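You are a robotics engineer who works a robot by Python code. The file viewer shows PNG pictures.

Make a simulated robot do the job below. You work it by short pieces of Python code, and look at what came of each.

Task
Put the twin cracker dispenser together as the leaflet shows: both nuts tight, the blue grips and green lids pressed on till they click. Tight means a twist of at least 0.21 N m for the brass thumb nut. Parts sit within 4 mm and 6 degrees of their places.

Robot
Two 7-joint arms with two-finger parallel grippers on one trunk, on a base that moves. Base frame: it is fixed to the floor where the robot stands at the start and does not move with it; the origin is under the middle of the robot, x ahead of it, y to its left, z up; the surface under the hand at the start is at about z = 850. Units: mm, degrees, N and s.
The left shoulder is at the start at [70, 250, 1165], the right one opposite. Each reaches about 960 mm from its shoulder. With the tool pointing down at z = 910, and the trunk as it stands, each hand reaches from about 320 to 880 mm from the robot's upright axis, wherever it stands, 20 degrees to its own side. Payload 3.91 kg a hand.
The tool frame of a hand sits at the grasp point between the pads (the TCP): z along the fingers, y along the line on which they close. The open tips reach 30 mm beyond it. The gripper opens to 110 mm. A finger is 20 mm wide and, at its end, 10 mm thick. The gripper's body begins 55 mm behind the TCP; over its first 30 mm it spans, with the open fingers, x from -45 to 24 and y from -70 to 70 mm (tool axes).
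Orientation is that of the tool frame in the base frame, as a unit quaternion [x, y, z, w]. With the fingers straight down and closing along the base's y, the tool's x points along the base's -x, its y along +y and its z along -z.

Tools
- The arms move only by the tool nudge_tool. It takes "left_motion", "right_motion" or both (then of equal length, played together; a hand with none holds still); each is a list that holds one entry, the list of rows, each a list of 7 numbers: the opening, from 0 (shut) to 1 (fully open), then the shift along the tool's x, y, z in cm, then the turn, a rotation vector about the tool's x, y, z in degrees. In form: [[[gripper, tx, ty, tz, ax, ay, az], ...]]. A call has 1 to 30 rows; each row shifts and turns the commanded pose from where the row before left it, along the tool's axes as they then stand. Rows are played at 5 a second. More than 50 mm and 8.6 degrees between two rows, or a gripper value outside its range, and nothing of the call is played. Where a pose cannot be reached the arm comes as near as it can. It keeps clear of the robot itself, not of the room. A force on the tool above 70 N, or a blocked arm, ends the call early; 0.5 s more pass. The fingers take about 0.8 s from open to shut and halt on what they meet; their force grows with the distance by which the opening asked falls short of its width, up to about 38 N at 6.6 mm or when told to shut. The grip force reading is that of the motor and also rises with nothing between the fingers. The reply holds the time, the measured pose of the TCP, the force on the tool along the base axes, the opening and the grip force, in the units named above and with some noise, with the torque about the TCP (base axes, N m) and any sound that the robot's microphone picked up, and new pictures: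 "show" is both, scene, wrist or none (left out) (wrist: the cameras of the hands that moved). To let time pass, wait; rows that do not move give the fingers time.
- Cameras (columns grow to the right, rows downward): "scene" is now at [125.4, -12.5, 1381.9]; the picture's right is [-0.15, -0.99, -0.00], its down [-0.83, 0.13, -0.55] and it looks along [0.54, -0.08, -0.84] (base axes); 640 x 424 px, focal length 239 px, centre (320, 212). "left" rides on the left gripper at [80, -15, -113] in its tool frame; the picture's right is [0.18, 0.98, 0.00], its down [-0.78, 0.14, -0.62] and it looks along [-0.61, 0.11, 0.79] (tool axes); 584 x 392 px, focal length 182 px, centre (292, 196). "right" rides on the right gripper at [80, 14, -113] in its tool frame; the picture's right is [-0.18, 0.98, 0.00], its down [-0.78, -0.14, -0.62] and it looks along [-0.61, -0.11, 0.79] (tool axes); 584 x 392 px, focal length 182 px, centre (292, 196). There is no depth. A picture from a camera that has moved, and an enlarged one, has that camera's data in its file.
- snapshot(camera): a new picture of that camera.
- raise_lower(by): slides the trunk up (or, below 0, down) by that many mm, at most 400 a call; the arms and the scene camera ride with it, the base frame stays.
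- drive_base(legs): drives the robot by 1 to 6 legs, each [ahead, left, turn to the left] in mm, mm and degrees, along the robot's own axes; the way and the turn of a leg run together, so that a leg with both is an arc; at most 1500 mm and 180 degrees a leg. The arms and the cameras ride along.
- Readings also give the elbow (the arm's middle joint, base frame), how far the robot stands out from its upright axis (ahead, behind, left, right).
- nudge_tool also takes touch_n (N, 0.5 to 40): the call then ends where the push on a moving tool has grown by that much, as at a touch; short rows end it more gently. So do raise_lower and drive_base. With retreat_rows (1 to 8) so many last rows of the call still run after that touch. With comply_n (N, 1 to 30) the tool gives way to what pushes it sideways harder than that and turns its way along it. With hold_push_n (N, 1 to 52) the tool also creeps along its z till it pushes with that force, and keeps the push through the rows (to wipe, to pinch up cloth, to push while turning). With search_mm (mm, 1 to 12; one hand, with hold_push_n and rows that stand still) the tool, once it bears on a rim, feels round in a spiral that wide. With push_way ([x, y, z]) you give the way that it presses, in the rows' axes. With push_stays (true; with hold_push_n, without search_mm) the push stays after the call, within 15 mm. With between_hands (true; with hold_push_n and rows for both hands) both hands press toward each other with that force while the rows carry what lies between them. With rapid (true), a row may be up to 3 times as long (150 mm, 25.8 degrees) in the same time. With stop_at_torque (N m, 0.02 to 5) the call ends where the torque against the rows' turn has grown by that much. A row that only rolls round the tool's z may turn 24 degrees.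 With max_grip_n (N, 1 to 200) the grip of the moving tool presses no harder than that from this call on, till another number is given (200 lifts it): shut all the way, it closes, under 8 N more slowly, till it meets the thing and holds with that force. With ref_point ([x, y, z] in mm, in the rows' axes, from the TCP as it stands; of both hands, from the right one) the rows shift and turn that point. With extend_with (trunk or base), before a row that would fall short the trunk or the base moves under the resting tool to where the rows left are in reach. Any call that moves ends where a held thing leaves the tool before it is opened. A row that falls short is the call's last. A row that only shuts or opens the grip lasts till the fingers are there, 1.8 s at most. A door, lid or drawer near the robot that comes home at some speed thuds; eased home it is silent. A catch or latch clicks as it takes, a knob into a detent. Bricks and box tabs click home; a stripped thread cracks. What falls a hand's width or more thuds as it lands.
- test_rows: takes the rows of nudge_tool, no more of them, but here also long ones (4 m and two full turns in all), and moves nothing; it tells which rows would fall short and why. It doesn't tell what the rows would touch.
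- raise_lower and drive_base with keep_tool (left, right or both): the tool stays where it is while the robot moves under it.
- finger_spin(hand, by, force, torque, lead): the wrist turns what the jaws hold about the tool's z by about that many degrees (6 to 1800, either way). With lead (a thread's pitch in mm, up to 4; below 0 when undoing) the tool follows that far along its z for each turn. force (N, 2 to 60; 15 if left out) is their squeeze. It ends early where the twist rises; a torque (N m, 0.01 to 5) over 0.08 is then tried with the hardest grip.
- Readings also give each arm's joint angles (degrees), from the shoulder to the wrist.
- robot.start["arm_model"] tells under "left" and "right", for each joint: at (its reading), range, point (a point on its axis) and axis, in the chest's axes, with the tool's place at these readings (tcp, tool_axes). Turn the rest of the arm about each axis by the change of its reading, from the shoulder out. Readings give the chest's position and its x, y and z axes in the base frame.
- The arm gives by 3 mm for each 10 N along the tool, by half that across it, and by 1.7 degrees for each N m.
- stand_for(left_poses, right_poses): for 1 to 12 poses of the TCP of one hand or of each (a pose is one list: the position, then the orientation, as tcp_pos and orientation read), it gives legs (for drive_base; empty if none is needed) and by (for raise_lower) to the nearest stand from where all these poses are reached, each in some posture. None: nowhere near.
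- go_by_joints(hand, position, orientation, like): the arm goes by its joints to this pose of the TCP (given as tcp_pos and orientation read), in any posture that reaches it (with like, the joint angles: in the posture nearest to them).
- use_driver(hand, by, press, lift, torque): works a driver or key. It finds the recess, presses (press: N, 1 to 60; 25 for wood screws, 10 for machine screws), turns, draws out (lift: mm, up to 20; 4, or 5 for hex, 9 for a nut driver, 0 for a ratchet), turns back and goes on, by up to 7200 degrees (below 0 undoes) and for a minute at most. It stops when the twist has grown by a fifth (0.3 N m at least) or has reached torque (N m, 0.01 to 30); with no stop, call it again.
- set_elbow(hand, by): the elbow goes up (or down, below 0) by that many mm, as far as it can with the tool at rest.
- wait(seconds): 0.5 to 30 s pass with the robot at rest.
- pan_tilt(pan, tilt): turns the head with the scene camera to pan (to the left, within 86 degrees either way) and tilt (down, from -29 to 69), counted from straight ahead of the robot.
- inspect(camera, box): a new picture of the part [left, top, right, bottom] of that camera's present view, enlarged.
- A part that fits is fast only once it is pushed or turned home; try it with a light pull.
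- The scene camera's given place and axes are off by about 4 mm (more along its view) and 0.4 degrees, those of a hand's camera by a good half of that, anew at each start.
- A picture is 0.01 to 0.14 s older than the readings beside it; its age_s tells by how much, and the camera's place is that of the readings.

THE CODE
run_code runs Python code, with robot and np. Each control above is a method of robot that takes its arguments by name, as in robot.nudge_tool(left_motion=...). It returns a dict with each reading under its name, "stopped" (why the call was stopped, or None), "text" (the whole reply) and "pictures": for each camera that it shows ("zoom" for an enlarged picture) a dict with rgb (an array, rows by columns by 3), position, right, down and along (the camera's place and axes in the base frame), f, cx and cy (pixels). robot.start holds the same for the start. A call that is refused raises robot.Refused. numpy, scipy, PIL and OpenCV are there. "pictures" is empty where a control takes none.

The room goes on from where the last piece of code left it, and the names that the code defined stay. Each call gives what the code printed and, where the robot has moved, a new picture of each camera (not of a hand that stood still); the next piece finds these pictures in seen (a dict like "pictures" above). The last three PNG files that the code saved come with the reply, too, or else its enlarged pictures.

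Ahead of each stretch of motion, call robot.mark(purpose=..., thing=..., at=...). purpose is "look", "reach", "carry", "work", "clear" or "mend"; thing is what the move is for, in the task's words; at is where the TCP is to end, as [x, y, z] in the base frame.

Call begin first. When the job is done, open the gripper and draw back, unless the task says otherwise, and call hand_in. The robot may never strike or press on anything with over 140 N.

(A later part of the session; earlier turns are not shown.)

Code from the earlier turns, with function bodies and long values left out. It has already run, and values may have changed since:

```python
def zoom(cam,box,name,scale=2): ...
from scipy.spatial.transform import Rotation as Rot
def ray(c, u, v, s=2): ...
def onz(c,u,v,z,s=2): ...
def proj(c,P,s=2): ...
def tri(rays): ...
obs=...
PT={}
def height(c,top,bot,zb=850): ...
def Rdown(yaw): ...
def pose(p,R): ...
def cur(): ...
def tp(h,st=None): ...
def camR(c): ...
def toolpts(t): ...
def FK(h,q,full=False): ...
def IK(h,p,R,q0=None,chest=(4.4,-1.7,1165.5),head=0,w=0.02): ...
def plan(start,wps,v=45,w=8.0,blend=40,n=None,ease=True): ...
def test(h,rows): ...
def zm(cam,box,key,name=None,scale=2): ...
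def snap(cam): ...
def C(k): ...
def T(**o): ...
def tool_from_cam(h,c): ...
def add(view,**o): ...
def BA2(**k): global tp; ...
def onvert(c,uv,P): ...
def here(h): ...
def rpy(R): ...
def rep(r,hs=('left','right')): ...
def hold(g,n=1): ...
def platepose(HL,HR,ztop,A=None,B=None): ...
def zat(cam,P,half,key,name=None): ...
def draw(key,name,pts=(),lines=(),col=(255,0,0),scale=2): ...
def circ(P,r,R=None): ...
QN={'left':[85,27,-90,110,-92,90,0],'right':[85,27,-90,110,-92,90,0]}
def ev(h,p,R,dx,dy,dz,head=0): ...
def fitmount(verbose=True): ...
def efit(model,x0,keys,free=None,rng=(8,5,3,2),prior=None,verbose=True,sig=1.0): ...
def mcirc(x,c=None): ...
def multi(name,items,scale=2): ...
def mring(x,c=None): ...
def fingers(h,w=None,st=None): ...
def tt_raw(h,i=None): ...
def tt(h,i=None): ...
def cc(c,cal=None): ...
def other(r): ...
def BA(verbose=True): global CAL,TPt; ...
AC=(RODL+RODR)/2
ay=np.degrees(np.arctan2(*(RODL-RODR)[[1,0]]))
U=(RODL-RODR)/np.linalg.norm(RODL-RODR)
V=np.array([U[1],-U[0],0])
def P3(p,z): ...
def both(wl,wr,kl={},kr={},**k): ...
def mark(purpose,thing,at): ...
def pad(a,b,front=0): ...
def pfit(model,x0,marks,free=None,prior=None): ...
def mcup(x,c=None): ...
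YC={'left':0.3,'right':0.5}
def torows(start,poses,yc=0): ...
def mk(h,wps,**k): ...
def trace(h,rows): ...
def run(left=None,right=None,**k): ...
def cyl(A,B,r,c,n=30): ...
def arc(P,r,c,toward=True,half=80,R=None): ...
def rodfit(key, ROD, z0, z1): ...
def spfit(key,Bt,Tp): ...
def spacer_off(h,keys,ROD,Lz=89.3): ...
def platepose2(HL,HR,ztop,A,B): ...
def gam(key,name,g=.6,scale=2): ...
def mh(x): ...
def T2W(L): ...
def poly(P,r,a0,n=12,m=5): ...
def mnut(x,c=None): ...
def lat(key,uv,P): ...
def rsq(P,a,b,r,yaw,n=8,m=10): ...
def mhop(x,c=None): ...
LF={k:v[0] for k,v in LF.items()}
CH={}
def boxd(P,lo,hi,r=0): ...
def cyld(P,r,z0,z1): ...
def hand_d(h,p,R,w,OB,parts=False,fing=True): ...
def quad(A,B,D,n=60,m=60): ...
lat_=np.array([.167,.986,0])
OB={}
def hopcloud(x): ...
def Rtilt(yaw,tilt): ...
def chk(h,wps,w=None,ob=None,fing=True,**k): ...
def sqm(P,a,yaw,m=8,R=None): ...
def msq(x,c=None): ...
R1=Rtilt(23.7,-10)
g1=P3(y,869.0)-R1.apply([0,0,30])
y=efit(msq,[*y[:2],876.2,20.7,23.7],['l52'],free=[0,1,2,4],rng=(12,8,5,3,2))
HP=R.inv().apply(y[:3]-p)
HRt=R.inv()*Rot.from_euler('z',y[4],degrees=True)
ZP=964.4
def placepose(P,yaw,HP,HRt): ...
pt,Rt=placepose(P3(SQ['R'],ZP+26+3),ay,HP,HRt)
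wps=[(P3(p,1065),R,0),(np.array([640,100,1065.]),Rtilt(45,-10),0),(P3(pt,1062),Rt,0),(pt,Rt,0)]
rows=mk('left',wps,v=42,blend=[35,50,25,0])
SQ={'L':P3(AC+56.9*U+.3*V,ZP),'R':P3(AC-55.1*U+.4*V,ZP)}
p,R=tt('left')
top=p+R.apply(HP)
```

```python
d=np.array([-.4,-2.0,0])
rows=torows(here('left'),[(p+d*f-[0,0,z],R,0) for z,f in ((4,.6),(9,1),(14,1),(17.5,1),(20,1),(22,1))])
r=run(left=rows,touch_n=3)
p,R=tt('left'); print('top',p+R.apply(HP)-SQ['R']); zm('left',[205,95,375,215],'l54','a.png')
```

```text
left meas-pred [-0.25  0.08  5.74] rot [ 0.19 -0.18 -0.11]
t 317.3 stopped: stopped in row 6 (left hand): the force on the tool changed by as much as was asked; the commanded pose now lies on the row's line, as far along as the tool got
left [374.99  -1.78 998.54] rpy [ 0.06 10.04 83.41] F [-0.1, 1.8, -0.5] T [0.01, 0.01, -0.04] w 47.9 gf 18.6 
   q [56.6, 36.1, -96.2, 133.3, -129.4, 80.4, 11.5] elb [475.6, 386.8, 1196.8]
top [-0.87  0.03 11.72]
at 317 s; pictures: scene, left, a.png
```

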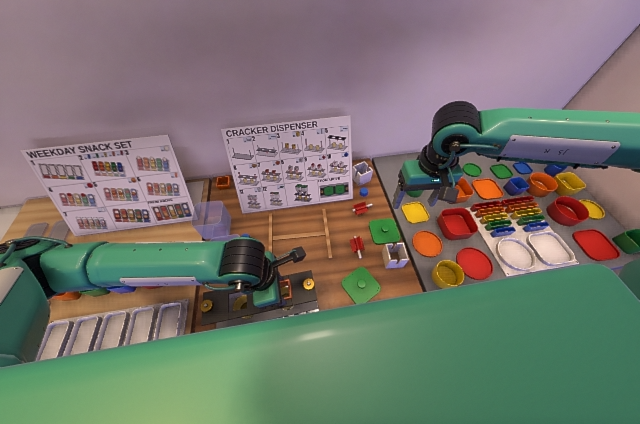

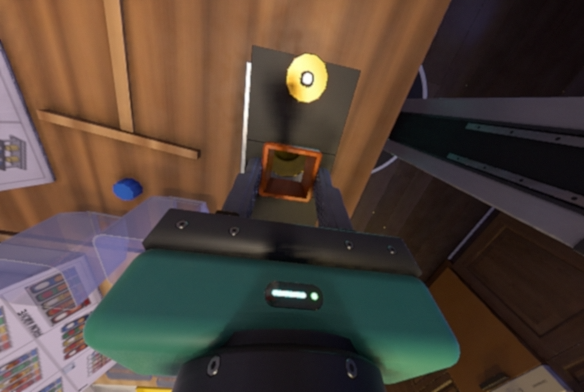

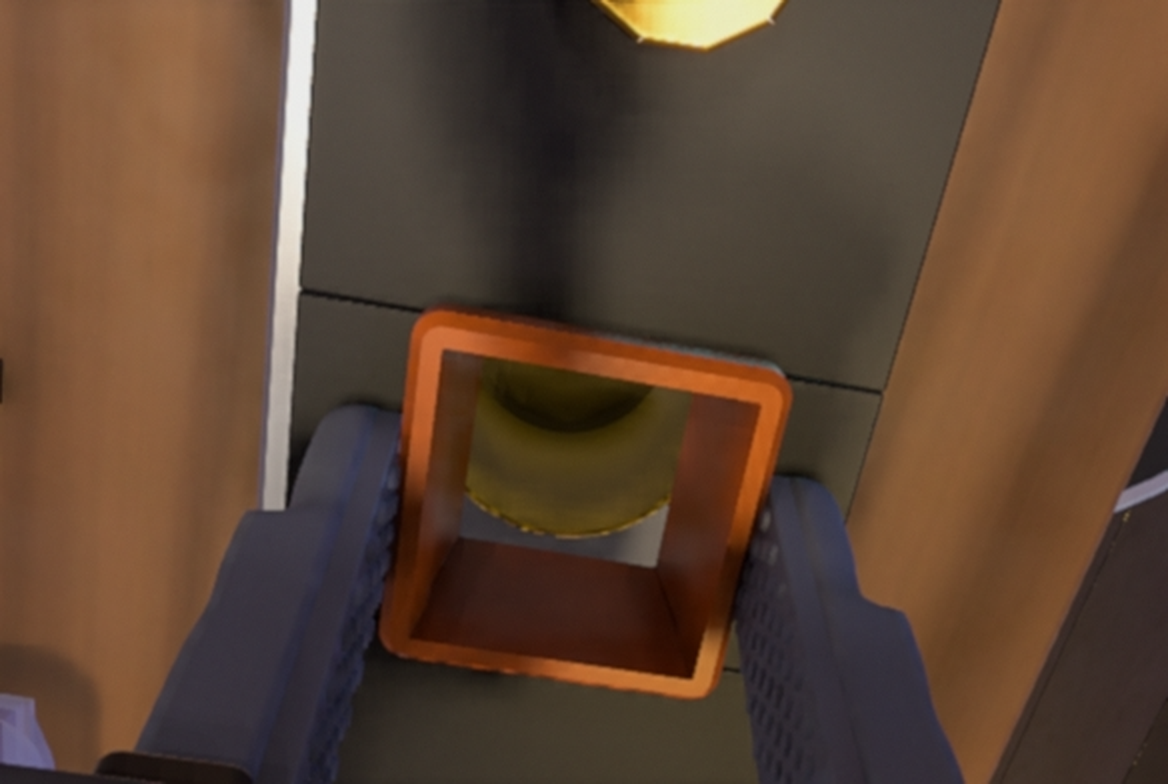

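```python
mark('clear','orange chute',P3(p,1040))
r=run(left=torows(here('left'),[(p-[0,0,1.8],R,0)])+hold(.56))
p,R=tt('left'); zm('left',[205,95,375,215],'l55','a.png')
R2=Rtilt(-11.8,15); g2=P3(CH['c2'],869.5)-R2.apply([0,0,30]); print(g2)
wps=[(P3(p,1050),R,.6),(np.array([640,110,1060.]),Rtilt(25,5),.6),(g2+[-45,10,160],R2,.6),(g2+[-4,2,80],R2,.6),(g2+[0,0,35],R2,.6)]
chk('left',wps+[(g2,R2,.6)],blend=[25,60,40,25,0,0]); rows=mk('left',wps,v=42,blend=[25,60,40,25,0]); test('left',rows); print(trace('left',rows).round(0))
```

```text
left meas-pred [ 0.5  -0.49  1.96] rot [ 0.23 -0.17 -0.04]
t 318.0 stopped: None
left [375.38  -2.15 998.24] rpy [-0.08  9.79 83.35] F [2.0, 0.0, 3.2] T [0.02, -0.09, 0.03] w 61.9 gf 0.2 
   q [56.6, 36.0, -96.3, 133.3, -129.6, 80.5, 11.6] elb [475.9, 388.9, 1198.8]
[889.9  119.4  898.48]
min clearance 15.6 at [886. 121. 971.] {'leaf1': (15.6, 'body'), 'leaf2': (27.1, 'body')}
left 19 rows: every row is in reach
[[ 375.   -2. 1019.]
 [ 389.    3. 1049.]
 [ 415.   15. 1052.]
 [ 449.   29. 1053.]
 [ 483.   44. 1054.]
 [ 518.   58. 1055.]
 [ 552.   73. 1057.]
 [ 586.   87. 1058.]
 [ 618.   99. 1059.]
 [ 653.  108. 1060.]
 [ 693.  115. 1060.]
 [ 733.  119. 1059.]
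 [ 774.  123. 1059.]
 [ 814.  126. 1058.]
 [ 844.  128. 1047.]
 [ 867.  125. 1015.]
 [ 884.  122.  978.]
 [ 889.  120.  948.]
 [ 890.  119.  933.]]
at 318 s; pictures: scene, left, a.png
```

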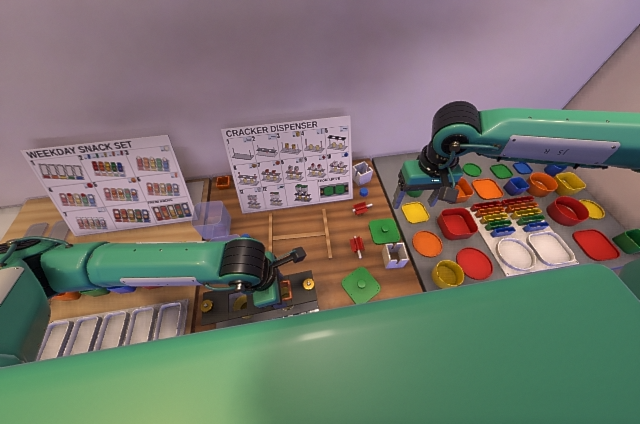

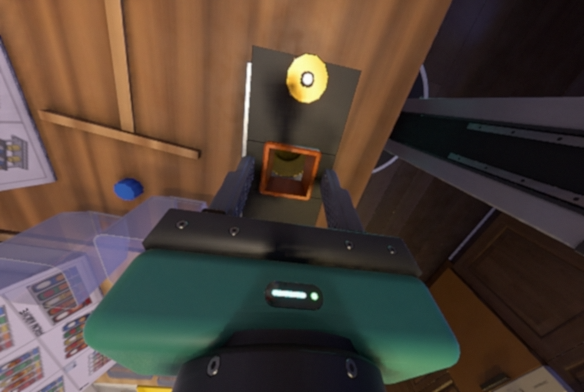

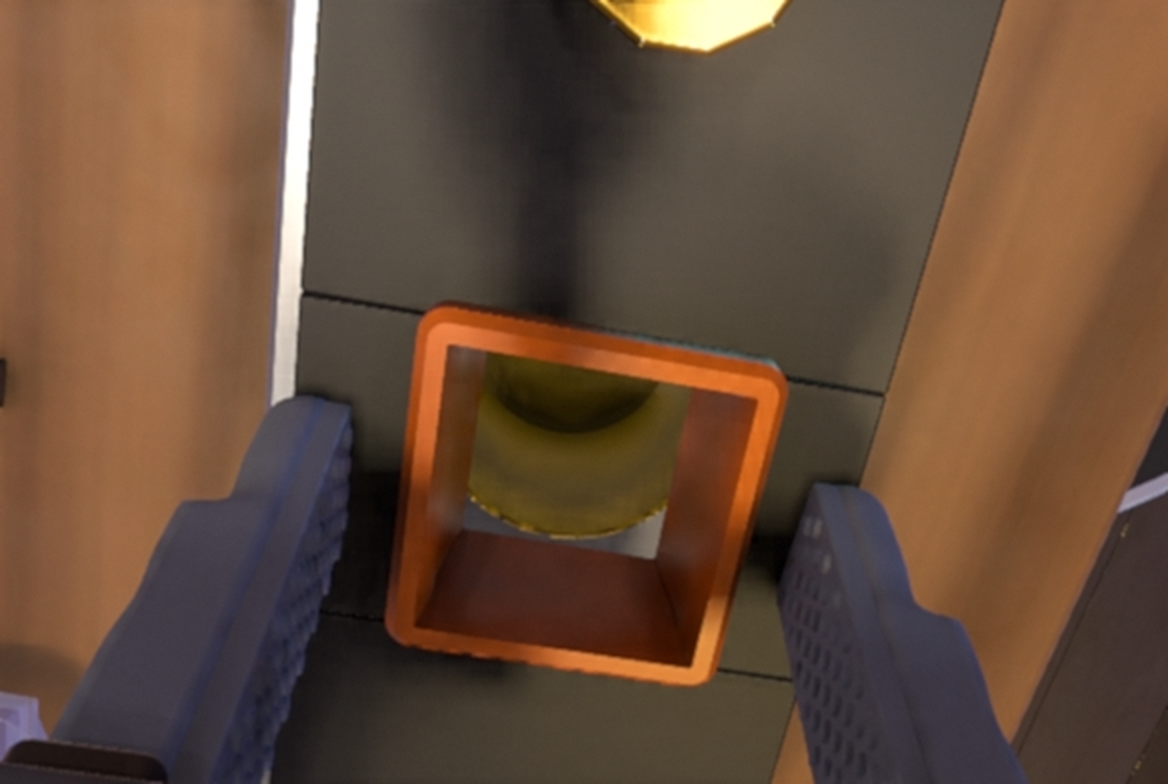

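```python
CHR=efit(msq,[*SQ['R'][:2],970.5,20.7,ay],['l55'],free=[0,1,2,4],rng=(8,5,3,2)); print(CHR[:3]-SQ['R'])
mark('reach','second orange chute',g2)
r=run(left=rows)
zm('left',[225,100,355,205],'l56','a.png')
y=efit(msq,[*CH['c2'][:2],876.2,20.7,-11.8],['l56'],free=[0,1,4],rng=(10,6,3,2)); print(y[:3]-CH['c2']); multi('b.png',[('l56',msq(y))])
print(hand_d('left',*tt('left'),66,OB,True))
```

```text
[374.27  -6.39 971.31  20.7   83.23] med 0.05
[-0.7   0.23  6.91]
left meas-pred [-0.77 -2.68 -4.92] rot [-0.2   0.27  0.04]
t 322.3 stopped: None
left [889.13 116.72 928.56] rpy [ -0.26 -14.77 -11.7 ] F [0.1, 0.0, -0.9] T [0.01, -0.02, 0.0] w 65.9 gf 0.0 
   q [69.5, 22.5, -93.1, 43.2, -101.1, 54.7, -157.3] elb [534.2, 292.2, 1251.4]
[899.03 116.87 876.2   20.7  -11.06] med 0.24
[ 1.53 -0.95 -0.26]
{'leaf1': (13.6, 'body'), 'leaf2': (29.9, 'body'), 'wall': (36.8, 'back'), 'hop2': (43.7, 'cam')}
at 322 s; pictures: scene, left, a.png, b.png
```

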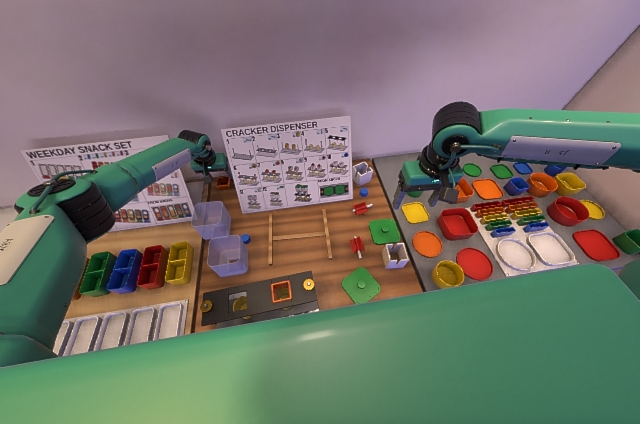

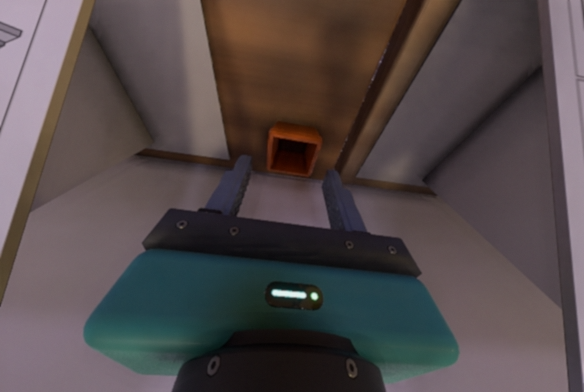

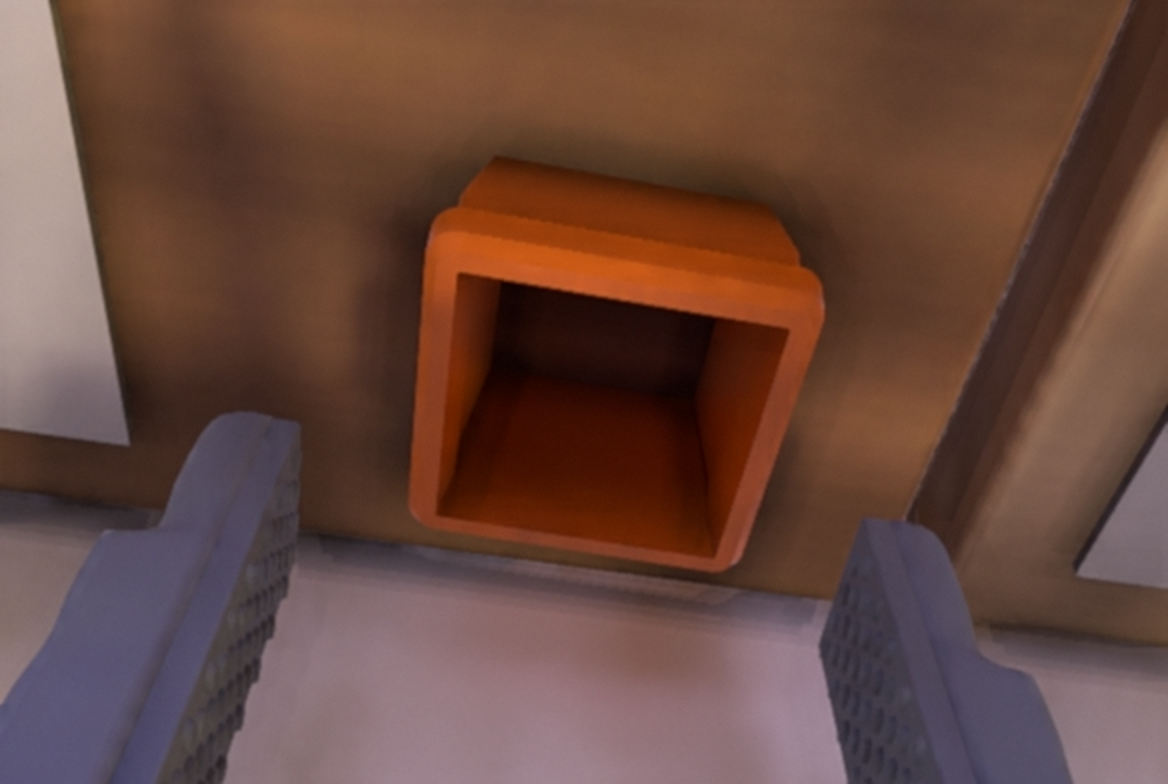

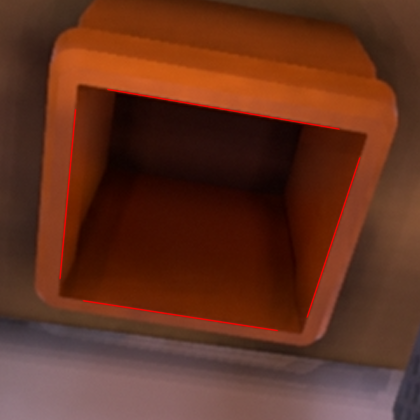

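```python
y=efit(msq,y,['l56'],free=[0,1,2,4],rng=(3,2))
R2=Rtilt(-11.2,15); g2=P3(y,y[2]-6.6)-R2.apply([0,0,30])
r=run(left=mk('left',[(g2,R2,.6)],v=14)+hold(.6)+hold(0),max_grip_n=20)
zm('left',[225,110,355,215],'l57'); p,R=tt('left')
y=efit(msq,[*y[:3],20.7,-11.2],['l57'],free=[0,1,2,4],rng=(12,8,5,3,2)); multi('b.png',[('l57',msq(y))])
HP=R.inv().apply(y[:3]-p); HRt=R.inv()*Rot.from_euler('z',y[4],degrees=True); print(HP)
pt,Rt=placepose(P3(SQ['L'],ZP+26+3),ay,HP,HRt); print(pt,rpy(Rt))
bl=[25,40,60,25,0]
wps=[(p+[-4,2,80],R,0),(p+[-45,10,165],R,0),(np.array([640,125,1060.]),Rtilt(25,15),0),(P3(pt,1052),Rt,0),(pt,Rt,0)]
chk('left',wps,w=50,blend=bl); rows=mk('left',wps,v=42,blend=bl); test('left',rows); print(trace('left',rows).round(0))
```

```text
[898.91 116.88 876.36  20.7  -11.06] med 0.21
left meas-pred [ 0.87  1.37 -0.34] rot [-0.34  0.07 -0.04]
t 324.9 stopped: None
left [891.83 119.24 898.53] rpy [ -0.35 -15.   -11.15] F [-0.7, 0.5, 0.0] T [0.0, -0.01, 0.04] w 47.9 gf 17.8 
   q [67.0, 19.3, -92.6, 36.4, -100.2, 52.1, -160.6] elb [532.0, 271.8, 1231.5]
[899.06 117.92 878.    20.7  -11.39] med 0.18
[-1.79  0.23 21.74]
[ 387.57   97.27 1013.93] [ -0.35 -15.    83.35]
min clearance 16.4 at [886. 121. 974.] {'leaf1': (16.4, 'body'), 'leaf2': (26.7, 'body')}
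left 19 rows: every row is in reach
[[ 891.  120.  919.]
 [ 889.  121.  961.]
 [ 877.  123. 1000.]
 [ 859.  127. 1037.]
 [ 829.  129. 1060.]
 [ 792.  128. 1063.]
 [ 750.  127. 1062.]
 [ 709.  126. 1061.]
 [ 667.  125. 1060.]
 [ 628.  123. 1059.]
 [ 596.  120. 1059.]
 [ 562.  116. 1058.]
 [ 528.  113. 1056.]
 [ 493.  109. 1055.]
 [ 459.  105. 1054.]
 [ 425.  101. 1053.]
 [ 400.   99. 1051.]
 [ 388.   97. 1028.]
 [ 388.   97. 1014.]]
at 325 s; pictures: scene, left, b.png
```

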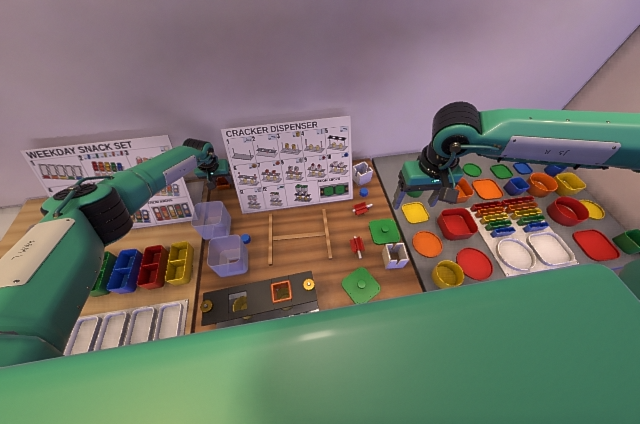

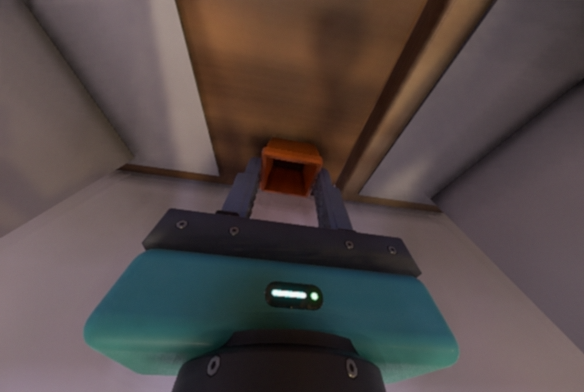

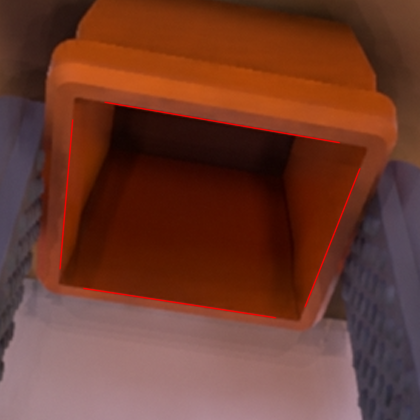

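```python
mark('carry','orange chute into the left square hole',P3(pt,996))
r=run(left=rows)
p,R=tt('left'); zm('left',[205,60,375,215],'l58'); top=p+R.apply(HP)
draw('l58','a.png',lines=sqm(top,20.7,0,R=R*HRt)+[(L,(0,255,0)) for L in sqm(SQ['L'],23,ay)+sqm(SQ['L'],40,ay)]); print(top-SQ['L'])
```

```text
left meas-pred [-1.09  0.74 -3.43] rot [ 0.27 -0.37  0.08]
t 329.8 stopped: None
left [ 386.57   97.95 1010.8 ] rpy [ -0.7  -15.31  83.52] F [-0.4, -0.2, -0.2] T [0.03, 0.0, 0.03] w 47.9 gf 17.4 
   q [66.0, 38.0, -105.2, 135.7, -121.7, 98.7, 15.1] elb [494.5, 397.0, 1244.1]
[-0.88  0.78 25.9 ]
at 330 s; pictures: scene, left, a.png
```

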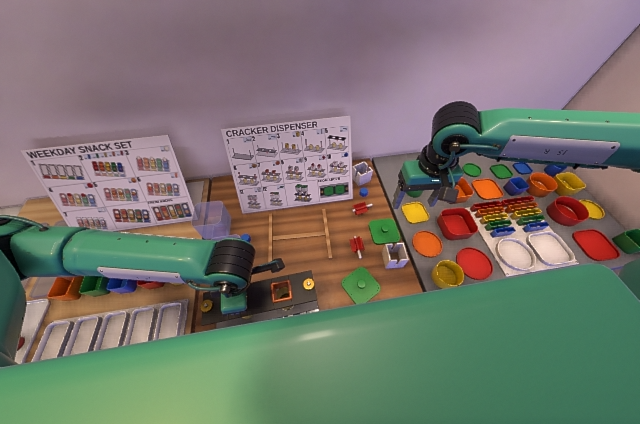

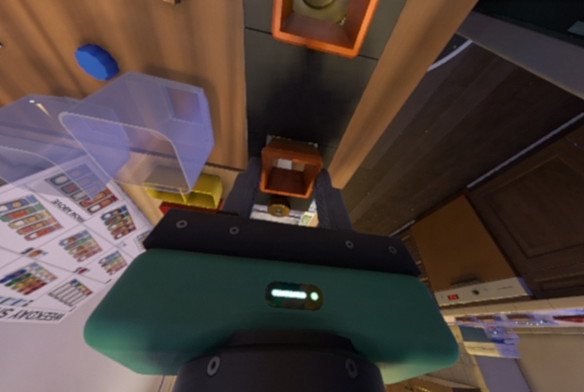

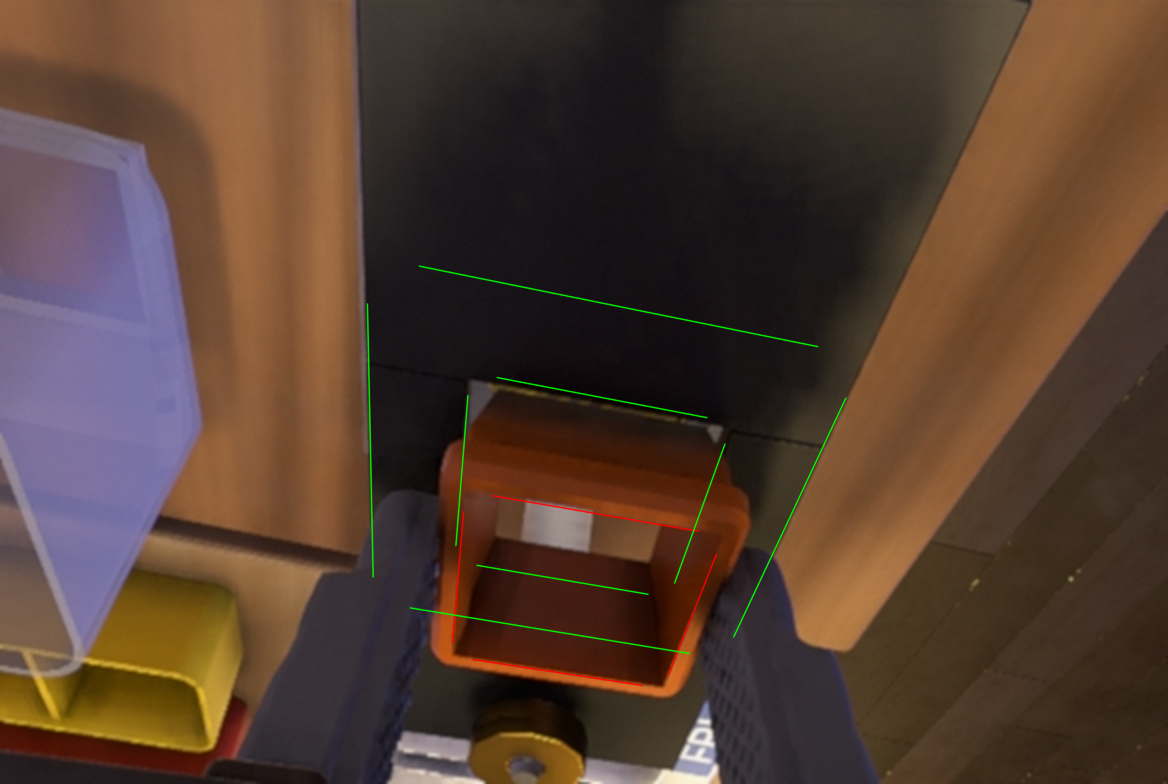

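```python
d=np.array([.7,.3,0])
rows=torows(here('left'),[(p+d*f-[0,0,z],R,0) for z,f in ((4,.7),(8,1),(11,1),(13.5,1),(16,1))])
r=run(left=rows,touch_n=3)
p,R=tt('left'); print('top',p+R.apply(HP)-SQ['L'])
if (p+R.apply(HP)-SQ['L'])[2]<15:
    mark('clear','orange chute',P3(p,1050)); r=run(left=hold(.56))
    zm('left',[205,60,375,215],'l59','a.png')
    CHL=efit(msq,[*SQ['L'][:2],971,20.7,ay],['l59'],free=[0,1,2,4],rng=(10,6,3,2)); print(CHL[:3]-SQ['L']); multi('b.png',[('l59',msq(CHL))])
```

```text
left meas-pred [-1.1   0.74  4.08] rot [-0.09  0.01  0.01]
t 331.5 stopped: stopped in row 5 (left hand): the force on the tool changed by as much as was asked; the commanded pose now lies on the row's line, as far along as the tool got
left [386.17  99.   998.88] rpy [ -0.7  -15.22  83.53] F [-1.1, -0.6, -0.6] T [0.02, 0.0, 0.0] w 47.9 gf 17.6 
   q [65.0, 38.0, -106.0, 134.5, -123.3, 97.8, 14.5] elb [493.0, 397.6, 1243.1]
top [-1.29  1.79 13.97]
left meas-pred [ 0.45  0.38 -0.31] rot [0.04 0.07 0.  ]
t 332.0 stopped: None
left [386.43  99.22 998.69] rpy [ -0.63 -15.25  83.51] F [1.1, 0.2, 0.3] T [0.01, -0.02, -0.02] w 61.8 gf 0.1 
   q [65.0, 38.1, -106.0, 134.4, -123.2, 97.7, 14.4] elb [493.0, 397.6, 1243.1]
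[387.02 106.67 971.53  20.7   83.  ] med 0.13
[-1.3   2.09  7.13]
at 332 s; pictures: scene, left, a.png, b.png
```

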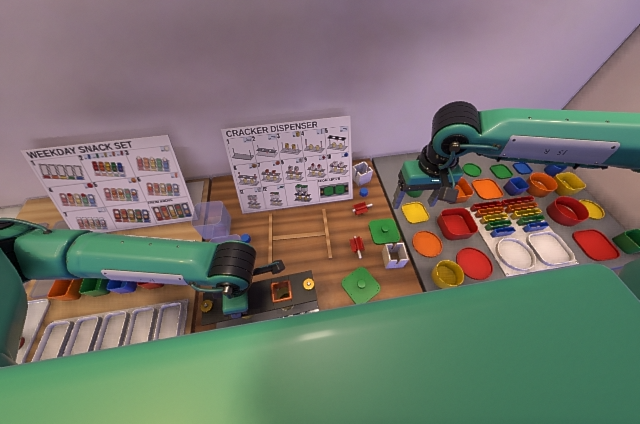

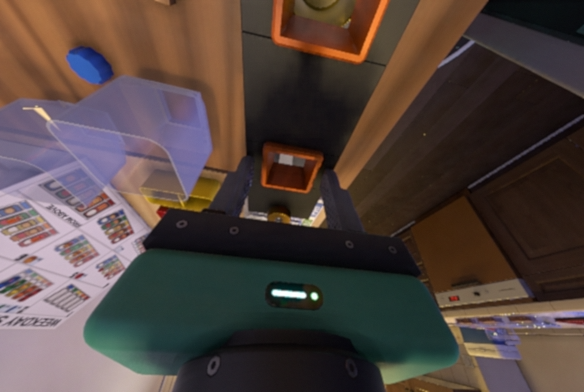

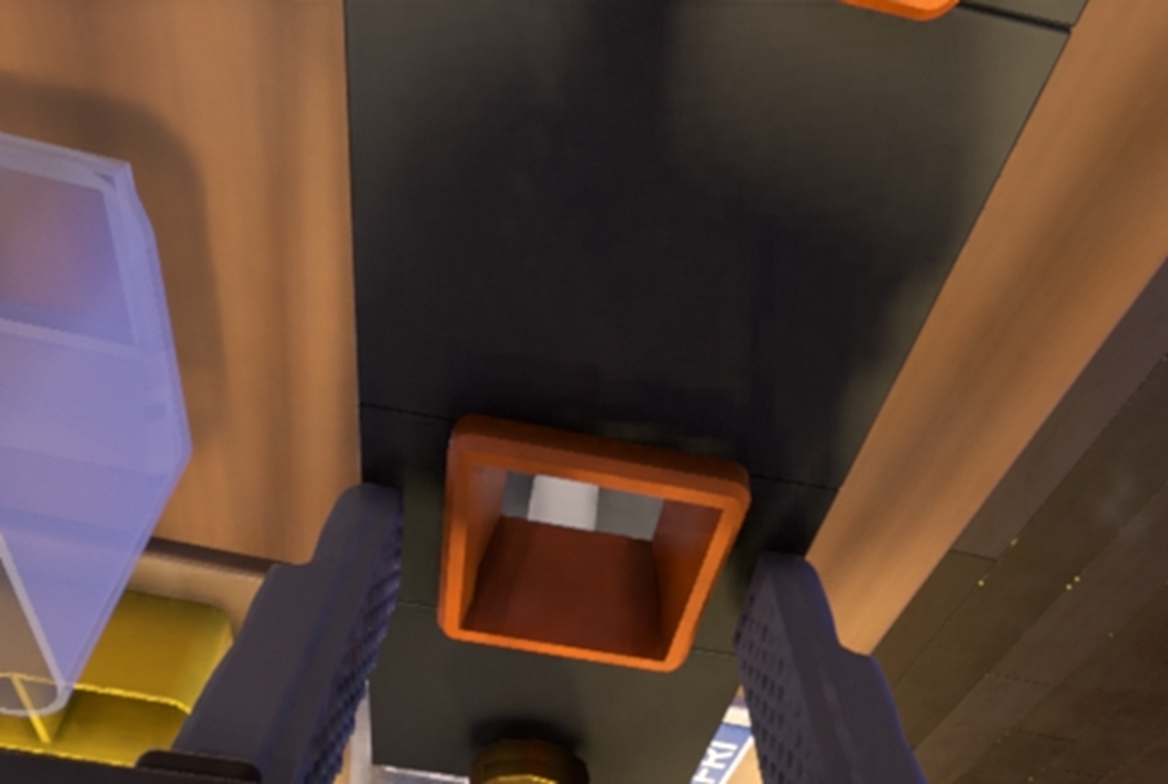

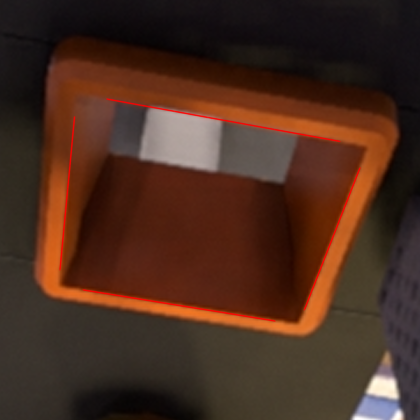

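```python
zm('scene',[340,152,410,225],'s60a','a.png'); zm('scene',[335,215,425,280],'s60b','b.png'); zm('right',[250,50,370,220],'r60','c.png')
```

```text
at 332 s; pictures: a.png, b.png, c.png
```

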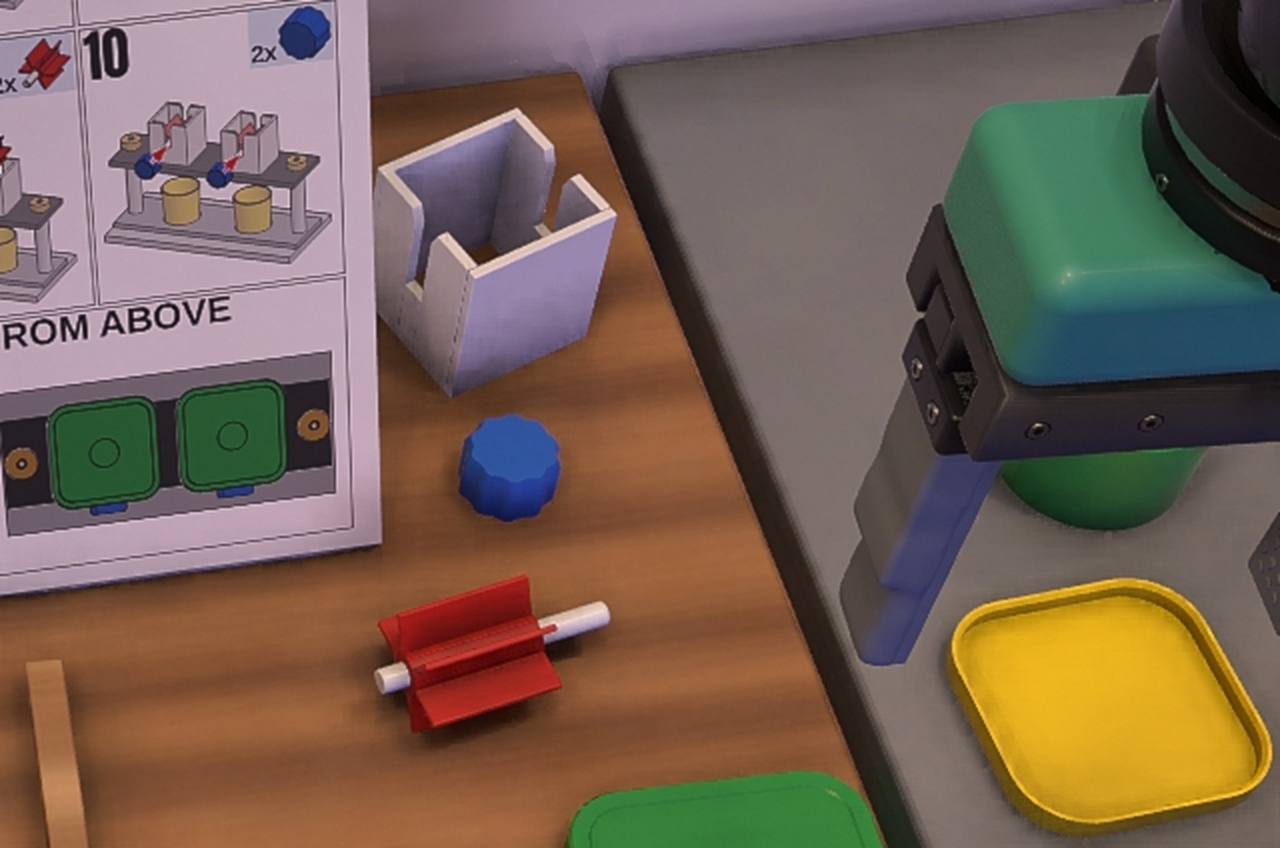

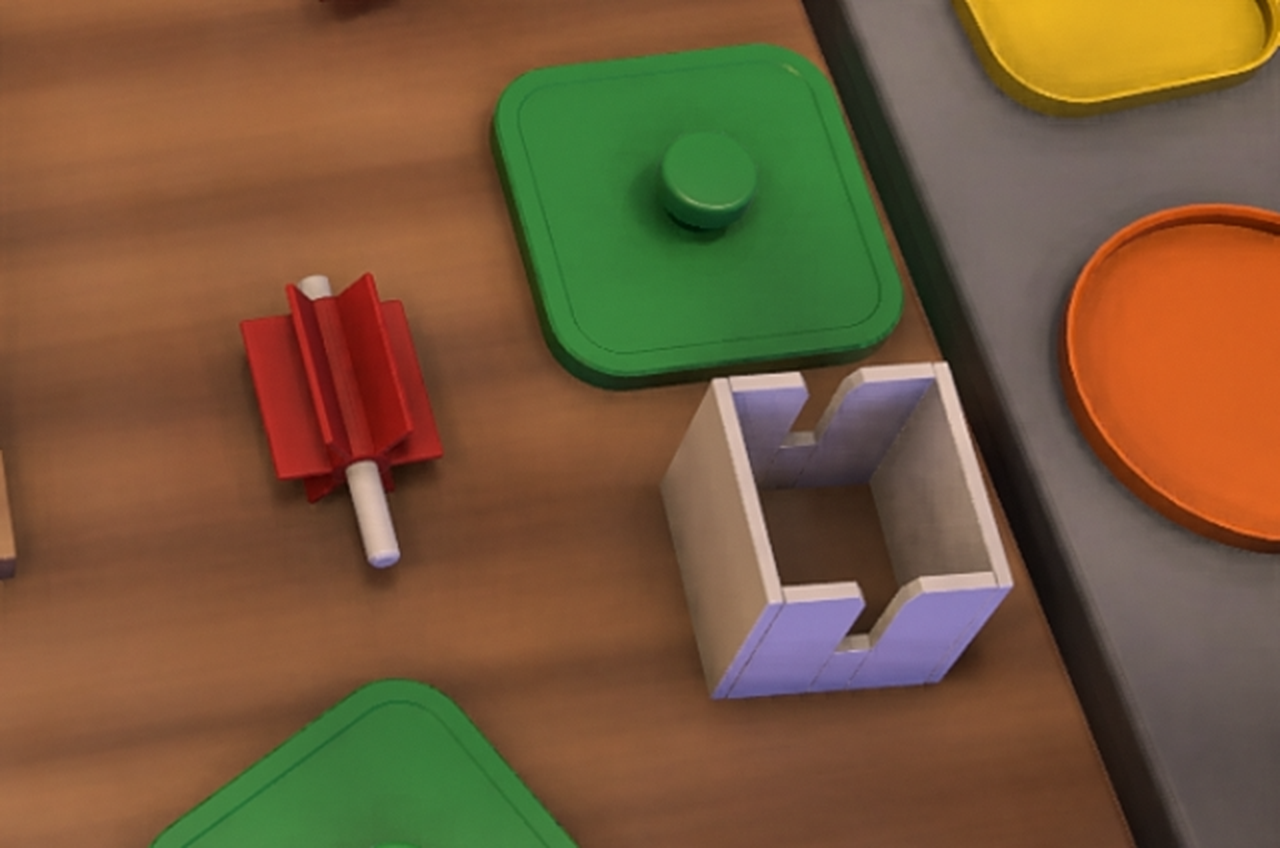

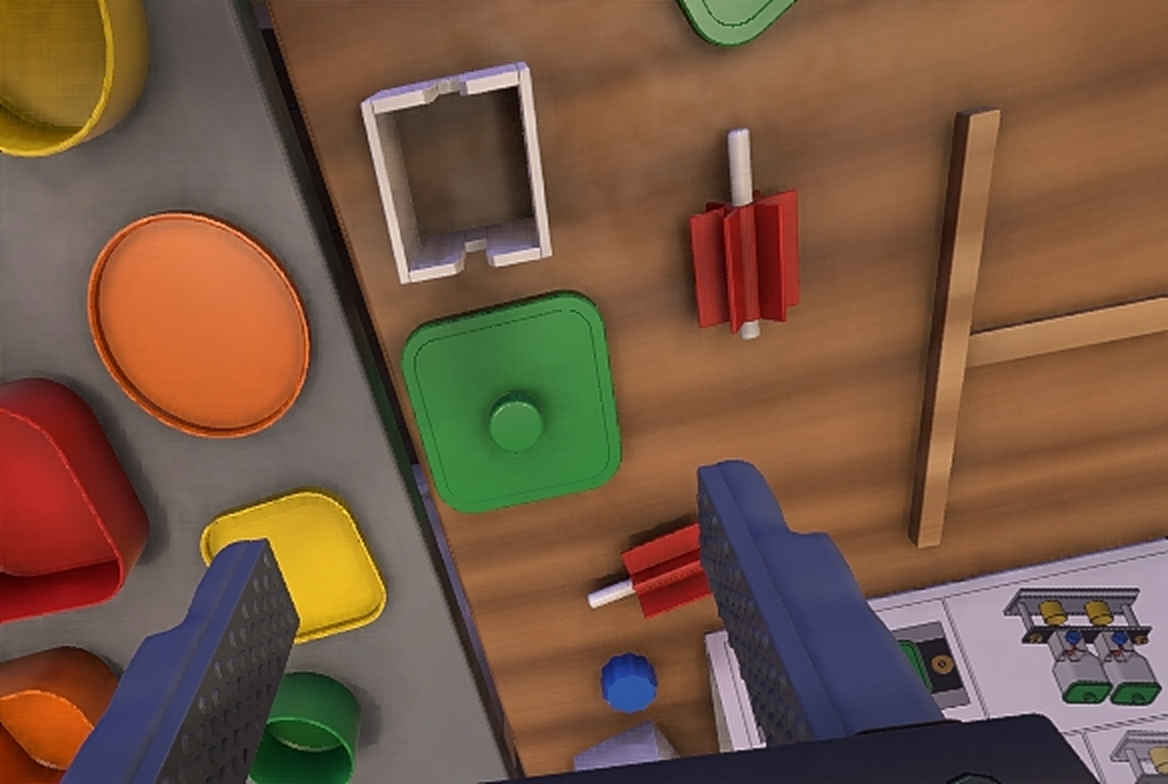

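```python
add('s60b',h1a=(711,379),h1b=(947,363),h1c=(1013,586),h1d=(767,604)); add('r60',h1a=(551,256),h1b=(402,283),h1c=(361,103),h1d=(528,66))
for k in ['h1a','h1b','h1c','h1d']: PT[k],e=tri([ray(C(v),*uv) for v,uv in obs[k].items()]); print(k,PT[k],e)
q=np.array([PT[k] for k in ['h1d','h1c','h1b','h1a']]); H1=q.mean(0); f=q[3]-q[0]+q[2]-q[1]; h1y=np.degrees(np.arctan2(f[1],f[0])); f/=np.linalg.norm(f); print(H1,h1y,[round(np.linalg.norm(q[i]-q[i-1]),1) for i in range(4)])
def onplane(c,uv,P,n):
    o,d=ray(c,*uv); return o+d*((np.array(P)-o)@n)/(d@n)
s=np.array([-f[1],f[0],0])
for nm,uvs,off in (('near',[(834,654),(868,651),(857,597),(921,591)],-28.8),('far',[(780,448),(815,445),(800,388),(864,381)],25.3)):
    Q=np.array([onplane(C('s60b'),uv,H1+f*off,f) for uv in uvs]); print(nm,((Q-H1)@s).round(1),Q[:,2].round(1))
print('bottom',onvert(C('s60b'),(712,698),PT['h1d'])[0])
q=np.array([onz(C('s60a'),*uv,H1[2]) for uv in [(470,281),(616,213),(518,107),(377,168)]]); H2=q.mean(0); f2=q[3]-q[0]+q[2]-q[1]; h2y=np.degrees(np.arctan2(f2[1],f2[0])); print(H2,h2y,[round(np.linalg.norm(q[i]-q[i-1]),1) for i in range(4)],onz(C('s60a'),452,396,850),q[0])
print('leaflet BR',T(s60a=(382,545),rb=(400,421),R2=(583,658)),LF['1B']-421*lat_)
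for y0 in (h2y-90,h2y+90):
    for tl in (-25,-20,-15,-10,0,10,15,20):
        R_=Rtilt(y0,tl); p_=P3(H2,H2[2]-18)-R_.apply([0,0,30]); print(round(y0),tl,hand_d('right',p_,R_,76,OB,True),ev('right',p_,R_,57,-18,218,-9.4))
```

```text
h1a [ 428.33 -348.61  911.16] [0.33, 0.17, 0.2, 0.84, 0.51, 0.95]
h1b [ 414.11 -404.44  910.92] [0.23, 0.47, 0.24, 0.39, 0.22, 0.79]
h1c [ 358.34 -390.05  911.01] [0.51, 0.28, 0.25, 0.42, 0.28, 0.72]
h1d [ 372.73 -334.16  910.89] [0.24, 0.32, 0.72, 0.36, 0.41, 1.43]
[ 393.38 -369.31  910.99] -14.519301115520431 [np.float64(57.5), np.float64(57.7), np.float64(57.6), np.float64(57.6)]
near [ 4.2 -4.1  8.3 -6.5] [874.6 874.9 911.3 912.2]
far [ 4.5 -4.4  8.1 -7.3] [875.1 875.4 910.  911.4]
bottom [ 372.62 -334.23  850.56]
[ 750.33 -415.36  910.99] 9.470080213449386 [np.float64(57.8), np.float64(59.7), np.float64(56.9), np.float64(58.2)] [ 717.29 -393.44  850.  ] [ 716.11 -390.81  910.99]
leaflet BR (array([ 664.09, -344.1 ,  852.86]), [0.22, 0.16, 0.12]) [ 664.91 -345.11  853.14]
-81 -25 {'leaf1': (11.5, 'cam'), 'wall': (23.0, 'wrist')} X   3 
-81 -20 {'leaf1': (6.0, 'cam'), 'wall': (28.7, 'wrist')}   18j4
-81 -15 {'leaf1': (2.3, 'cam'), 'wall': (34.6, 'wrist')}   27j4
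-81 -10 {'leaf1': (1.1, 'cam'), 'wall': (40.6, 'wrist')}   33j4
-81 0 {'leaf1': (2.4, 'cam'), 'wall': (52.0, 'body')}   41j4
-81 10 {'leaf1': (-4.2, 'ring'), 'wall': (58.2, 'body')}   45j2
-81 15 {'leaf1': (-12.0, 'ring'), 'wall': (61.3, 'body')}   43j3
-81 20 {'leaf1': (-14.1, 'ring'), 'wall': (62.6, 'fing')}   39j3
99 -25 {'leaf1': (-16.5, 'body'), 'wall': (63.5, 'fing')}   38j5
99 -20 {'leaf1': (-14.1, 'ring'), 'wall': (62.6, 'fing')}   40j6
99 -15 {'leaf1': (-12.2, 'back'), 'wall': (61.3, 'body')}   42j6
99 -10 {'leaf1': (-12.4, 'back'), 'wall': (58.2, 'body')}   44j6
99 0 {'leaf1': (3.1, 'back'), 'wall': (52.0, 'body')}   41j4
99 10 {'leaf1': (27.9, 'back'), 'wall': (40.6, 'wrist')}   33j4
99 15 {'leaf1': (36.9, 'back'), 'wall': (34.6, 'wrist')}   27j4
99 20 {'leaf1': (45.7, 'back'), 'wall': (28.7, 'wrist')}   18j4
at 332 s; pictures: none, as the robot has not moved
```

```python
def ev2(h,p,R,s):
    best=None
    for j7 in (-120,0,120):
        q0=list(QN[h]); q0[6]=j7
        q,e,m,j,el=IK(h,p,R,q0=q0,chest=(4+s[0],-2+s[1],1165.5+s[2]),head=s[3])
        if best is None or (e<1,m-e)>(best[1]<1,best[2]-best[1]): best=(q,e,m,j)
    q,e,m,j=best; return (f"{m:3.0f}j{j+1}/{q[6]:4.0f}" if e<1 else f"X{e:4.0f}     ")
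ya=ay-90
def gp(s,R): return P3(AC+s*56*U-50*V,993)-R.apply([0,0,24])
TT=[('insL dn','left',1,Rtilt(ya,60)),('insL up','left',1,Rtilt(ya+180,-60)),('insR dn','right',-1,Rtilt(ya,60)),('insR up','right',-1,Rtilt(ya+180,-60)),('insL dn R','right',1,Rtilt(ya,60)),('insR dn L','left',-1,Rtilt(ya,60))]
S=[(-40,0,200,-9.4),(-90,5,120,-9.4),(-90,5,200,-9.4),(-140,10,120,-9.4)]
for k,h,s,R_ in TT: print(f"{k:10s}",[ev2(h,gp(s,R_),R_,st) for st in S])
for k,h,p_,R_ in [('g1 R dn','right',(623,64,882),Rtilt(-100,-30)),('g1 L up','left',(623,64,882),Rtilt(80,30)),('g1 L dn','left',(623,64,882),Rtilt(-100,-30)),('g2 R dn','right',(686,-410,882),Rtilt(-100,-30)),('g2 R dn180','right',(676,-398,882),Rtilt(190,-30)),('g2 R up','right',(676,-398,882),Rtilt(0,30)),('hop2','left',(687,155,985),Rdown(78)),('hopL','left',(388,104,1160),Rdown(83)),('lidL','right',(388,104,1200),Rdown(-97)),('lidR','right',(374,-7,1200),Rdown(-97))]:
    print(f"{k:10s}",[ev2(h,p_,R_,st) for st in S])
```

```text
insL dn    ['  3j4/  84', 'X  20     ', '  6j4/  89', '  1j4/  79']
insL up    ['X  31     ', 'X  22     ', 'X  29     ', 'X  13     ']
insR dn    [' 23j4/  51', '  9j2/ -32', '  9j2/ -33', ' 14j2/ -38']
insR up    ['  2j6/ 151', '  9j6/ 147', '  9j2/ 147', ' 14j2/ 141']
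insL dn R  [' 16j2/  64', '  0j2/ -43', '  0j2/ -43', '  4j2/ -48']
insR dn L  [' 12j4/  59', '  6j4/  46', ' 14j4/  66', '  8j3/ -28']
g1 R dn    [' 17j2/ -49', ' 14j2/ -53', 'X   2     ', 'X  12     ']
g1 L up    [' 31j6/ -30', ' 29j6/ -37', ' 31j2/ -40', ' 29j6/ -48']
g1 L dn    [' 25j7/ 147', ' 25j6/ 142', ' 31j2/ 139', ' 28j6/ 132']
g2 R dn    ['X  14     ', 'X  26     ', 'X  46     ', 'X  59     ']
g2 R dn180 [' 52j5/  13', ' 51j4/   7', ' 38j4/  -2', ' 29j4/ -10']
g2 R up    [' 29j3/-139', ' 20j7/-152', ' 12j7/-160', '  1j7/-171']
hop2       [' 42j6/ -56', ' 34j6/ -62', ' 41j6/ -64', ' 34j6/ -72']
hopL       [' 11j4/  -3', ' 20j4/ -11', ' 19j4/ -10', ' 25j6/ -18']
lidL       [' 18j2/  10', ' 18j2/   0', ' 18j2/   2', ' 17j2/  -7']
lidR       [' 25j6/   9', ' 25j6/  -0', ' 25j6/   2', ' 25j6/  -8']
at 332 s; pictures: none, as the robot has not moved
```

```python
print(cur().keys()); print(YC)
```

```text
dict_keys(['stopped', 'text', 'time', 'left_tcp_pos', 'left_orientation', 'left_wrist_force', 'left_mean force', 'left_torque', 'left_gripper_width', 'left_grasp_force', 'left_joint angles', 'left_elbow', 'right_tcp_pos', 'right_orientation', 'right_wrist_force', 'right_mean force', 'right_torque', 'right_gripper_width', 'right_grasp_force', 'right_joint angles', 'right_elbow', "left joints allow a turn about the tool's z of", 'trunk travel left (down, up)', 'robot x, y, heading', 'stands out', 'chest position', 'chest axes', 'head pan, tilt', 'pictures'])
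{'left': 0.3, 'right': 0.5}
at 332 s; pictures: none, as the robot has not moved
```

```python
zm('scene',None,'s70','a.png') if False else None
r=robot.snapshot(camera='scene'); 
from PIL import Image
im=r['pictures']['scene']['rgb']; Image.fromarray(im).resize((1280,848),Image.LANCZOS).save('a.png')
r=robot.snapshot(camera='right'); im=r['pictures']['right']['rgb']; Image.fromarray(im).resize((1168,784),Image.LANCZOS).save('b.png')
r=robot.snapshot(camera='left'); im=r['pictures']['left']['rgb']; Image.fromarray(im).resize((1168,784),Image.LANCZOS).save('c.png')
```

```text
at 332 s; pictures: a.png, b.png, c.png
```

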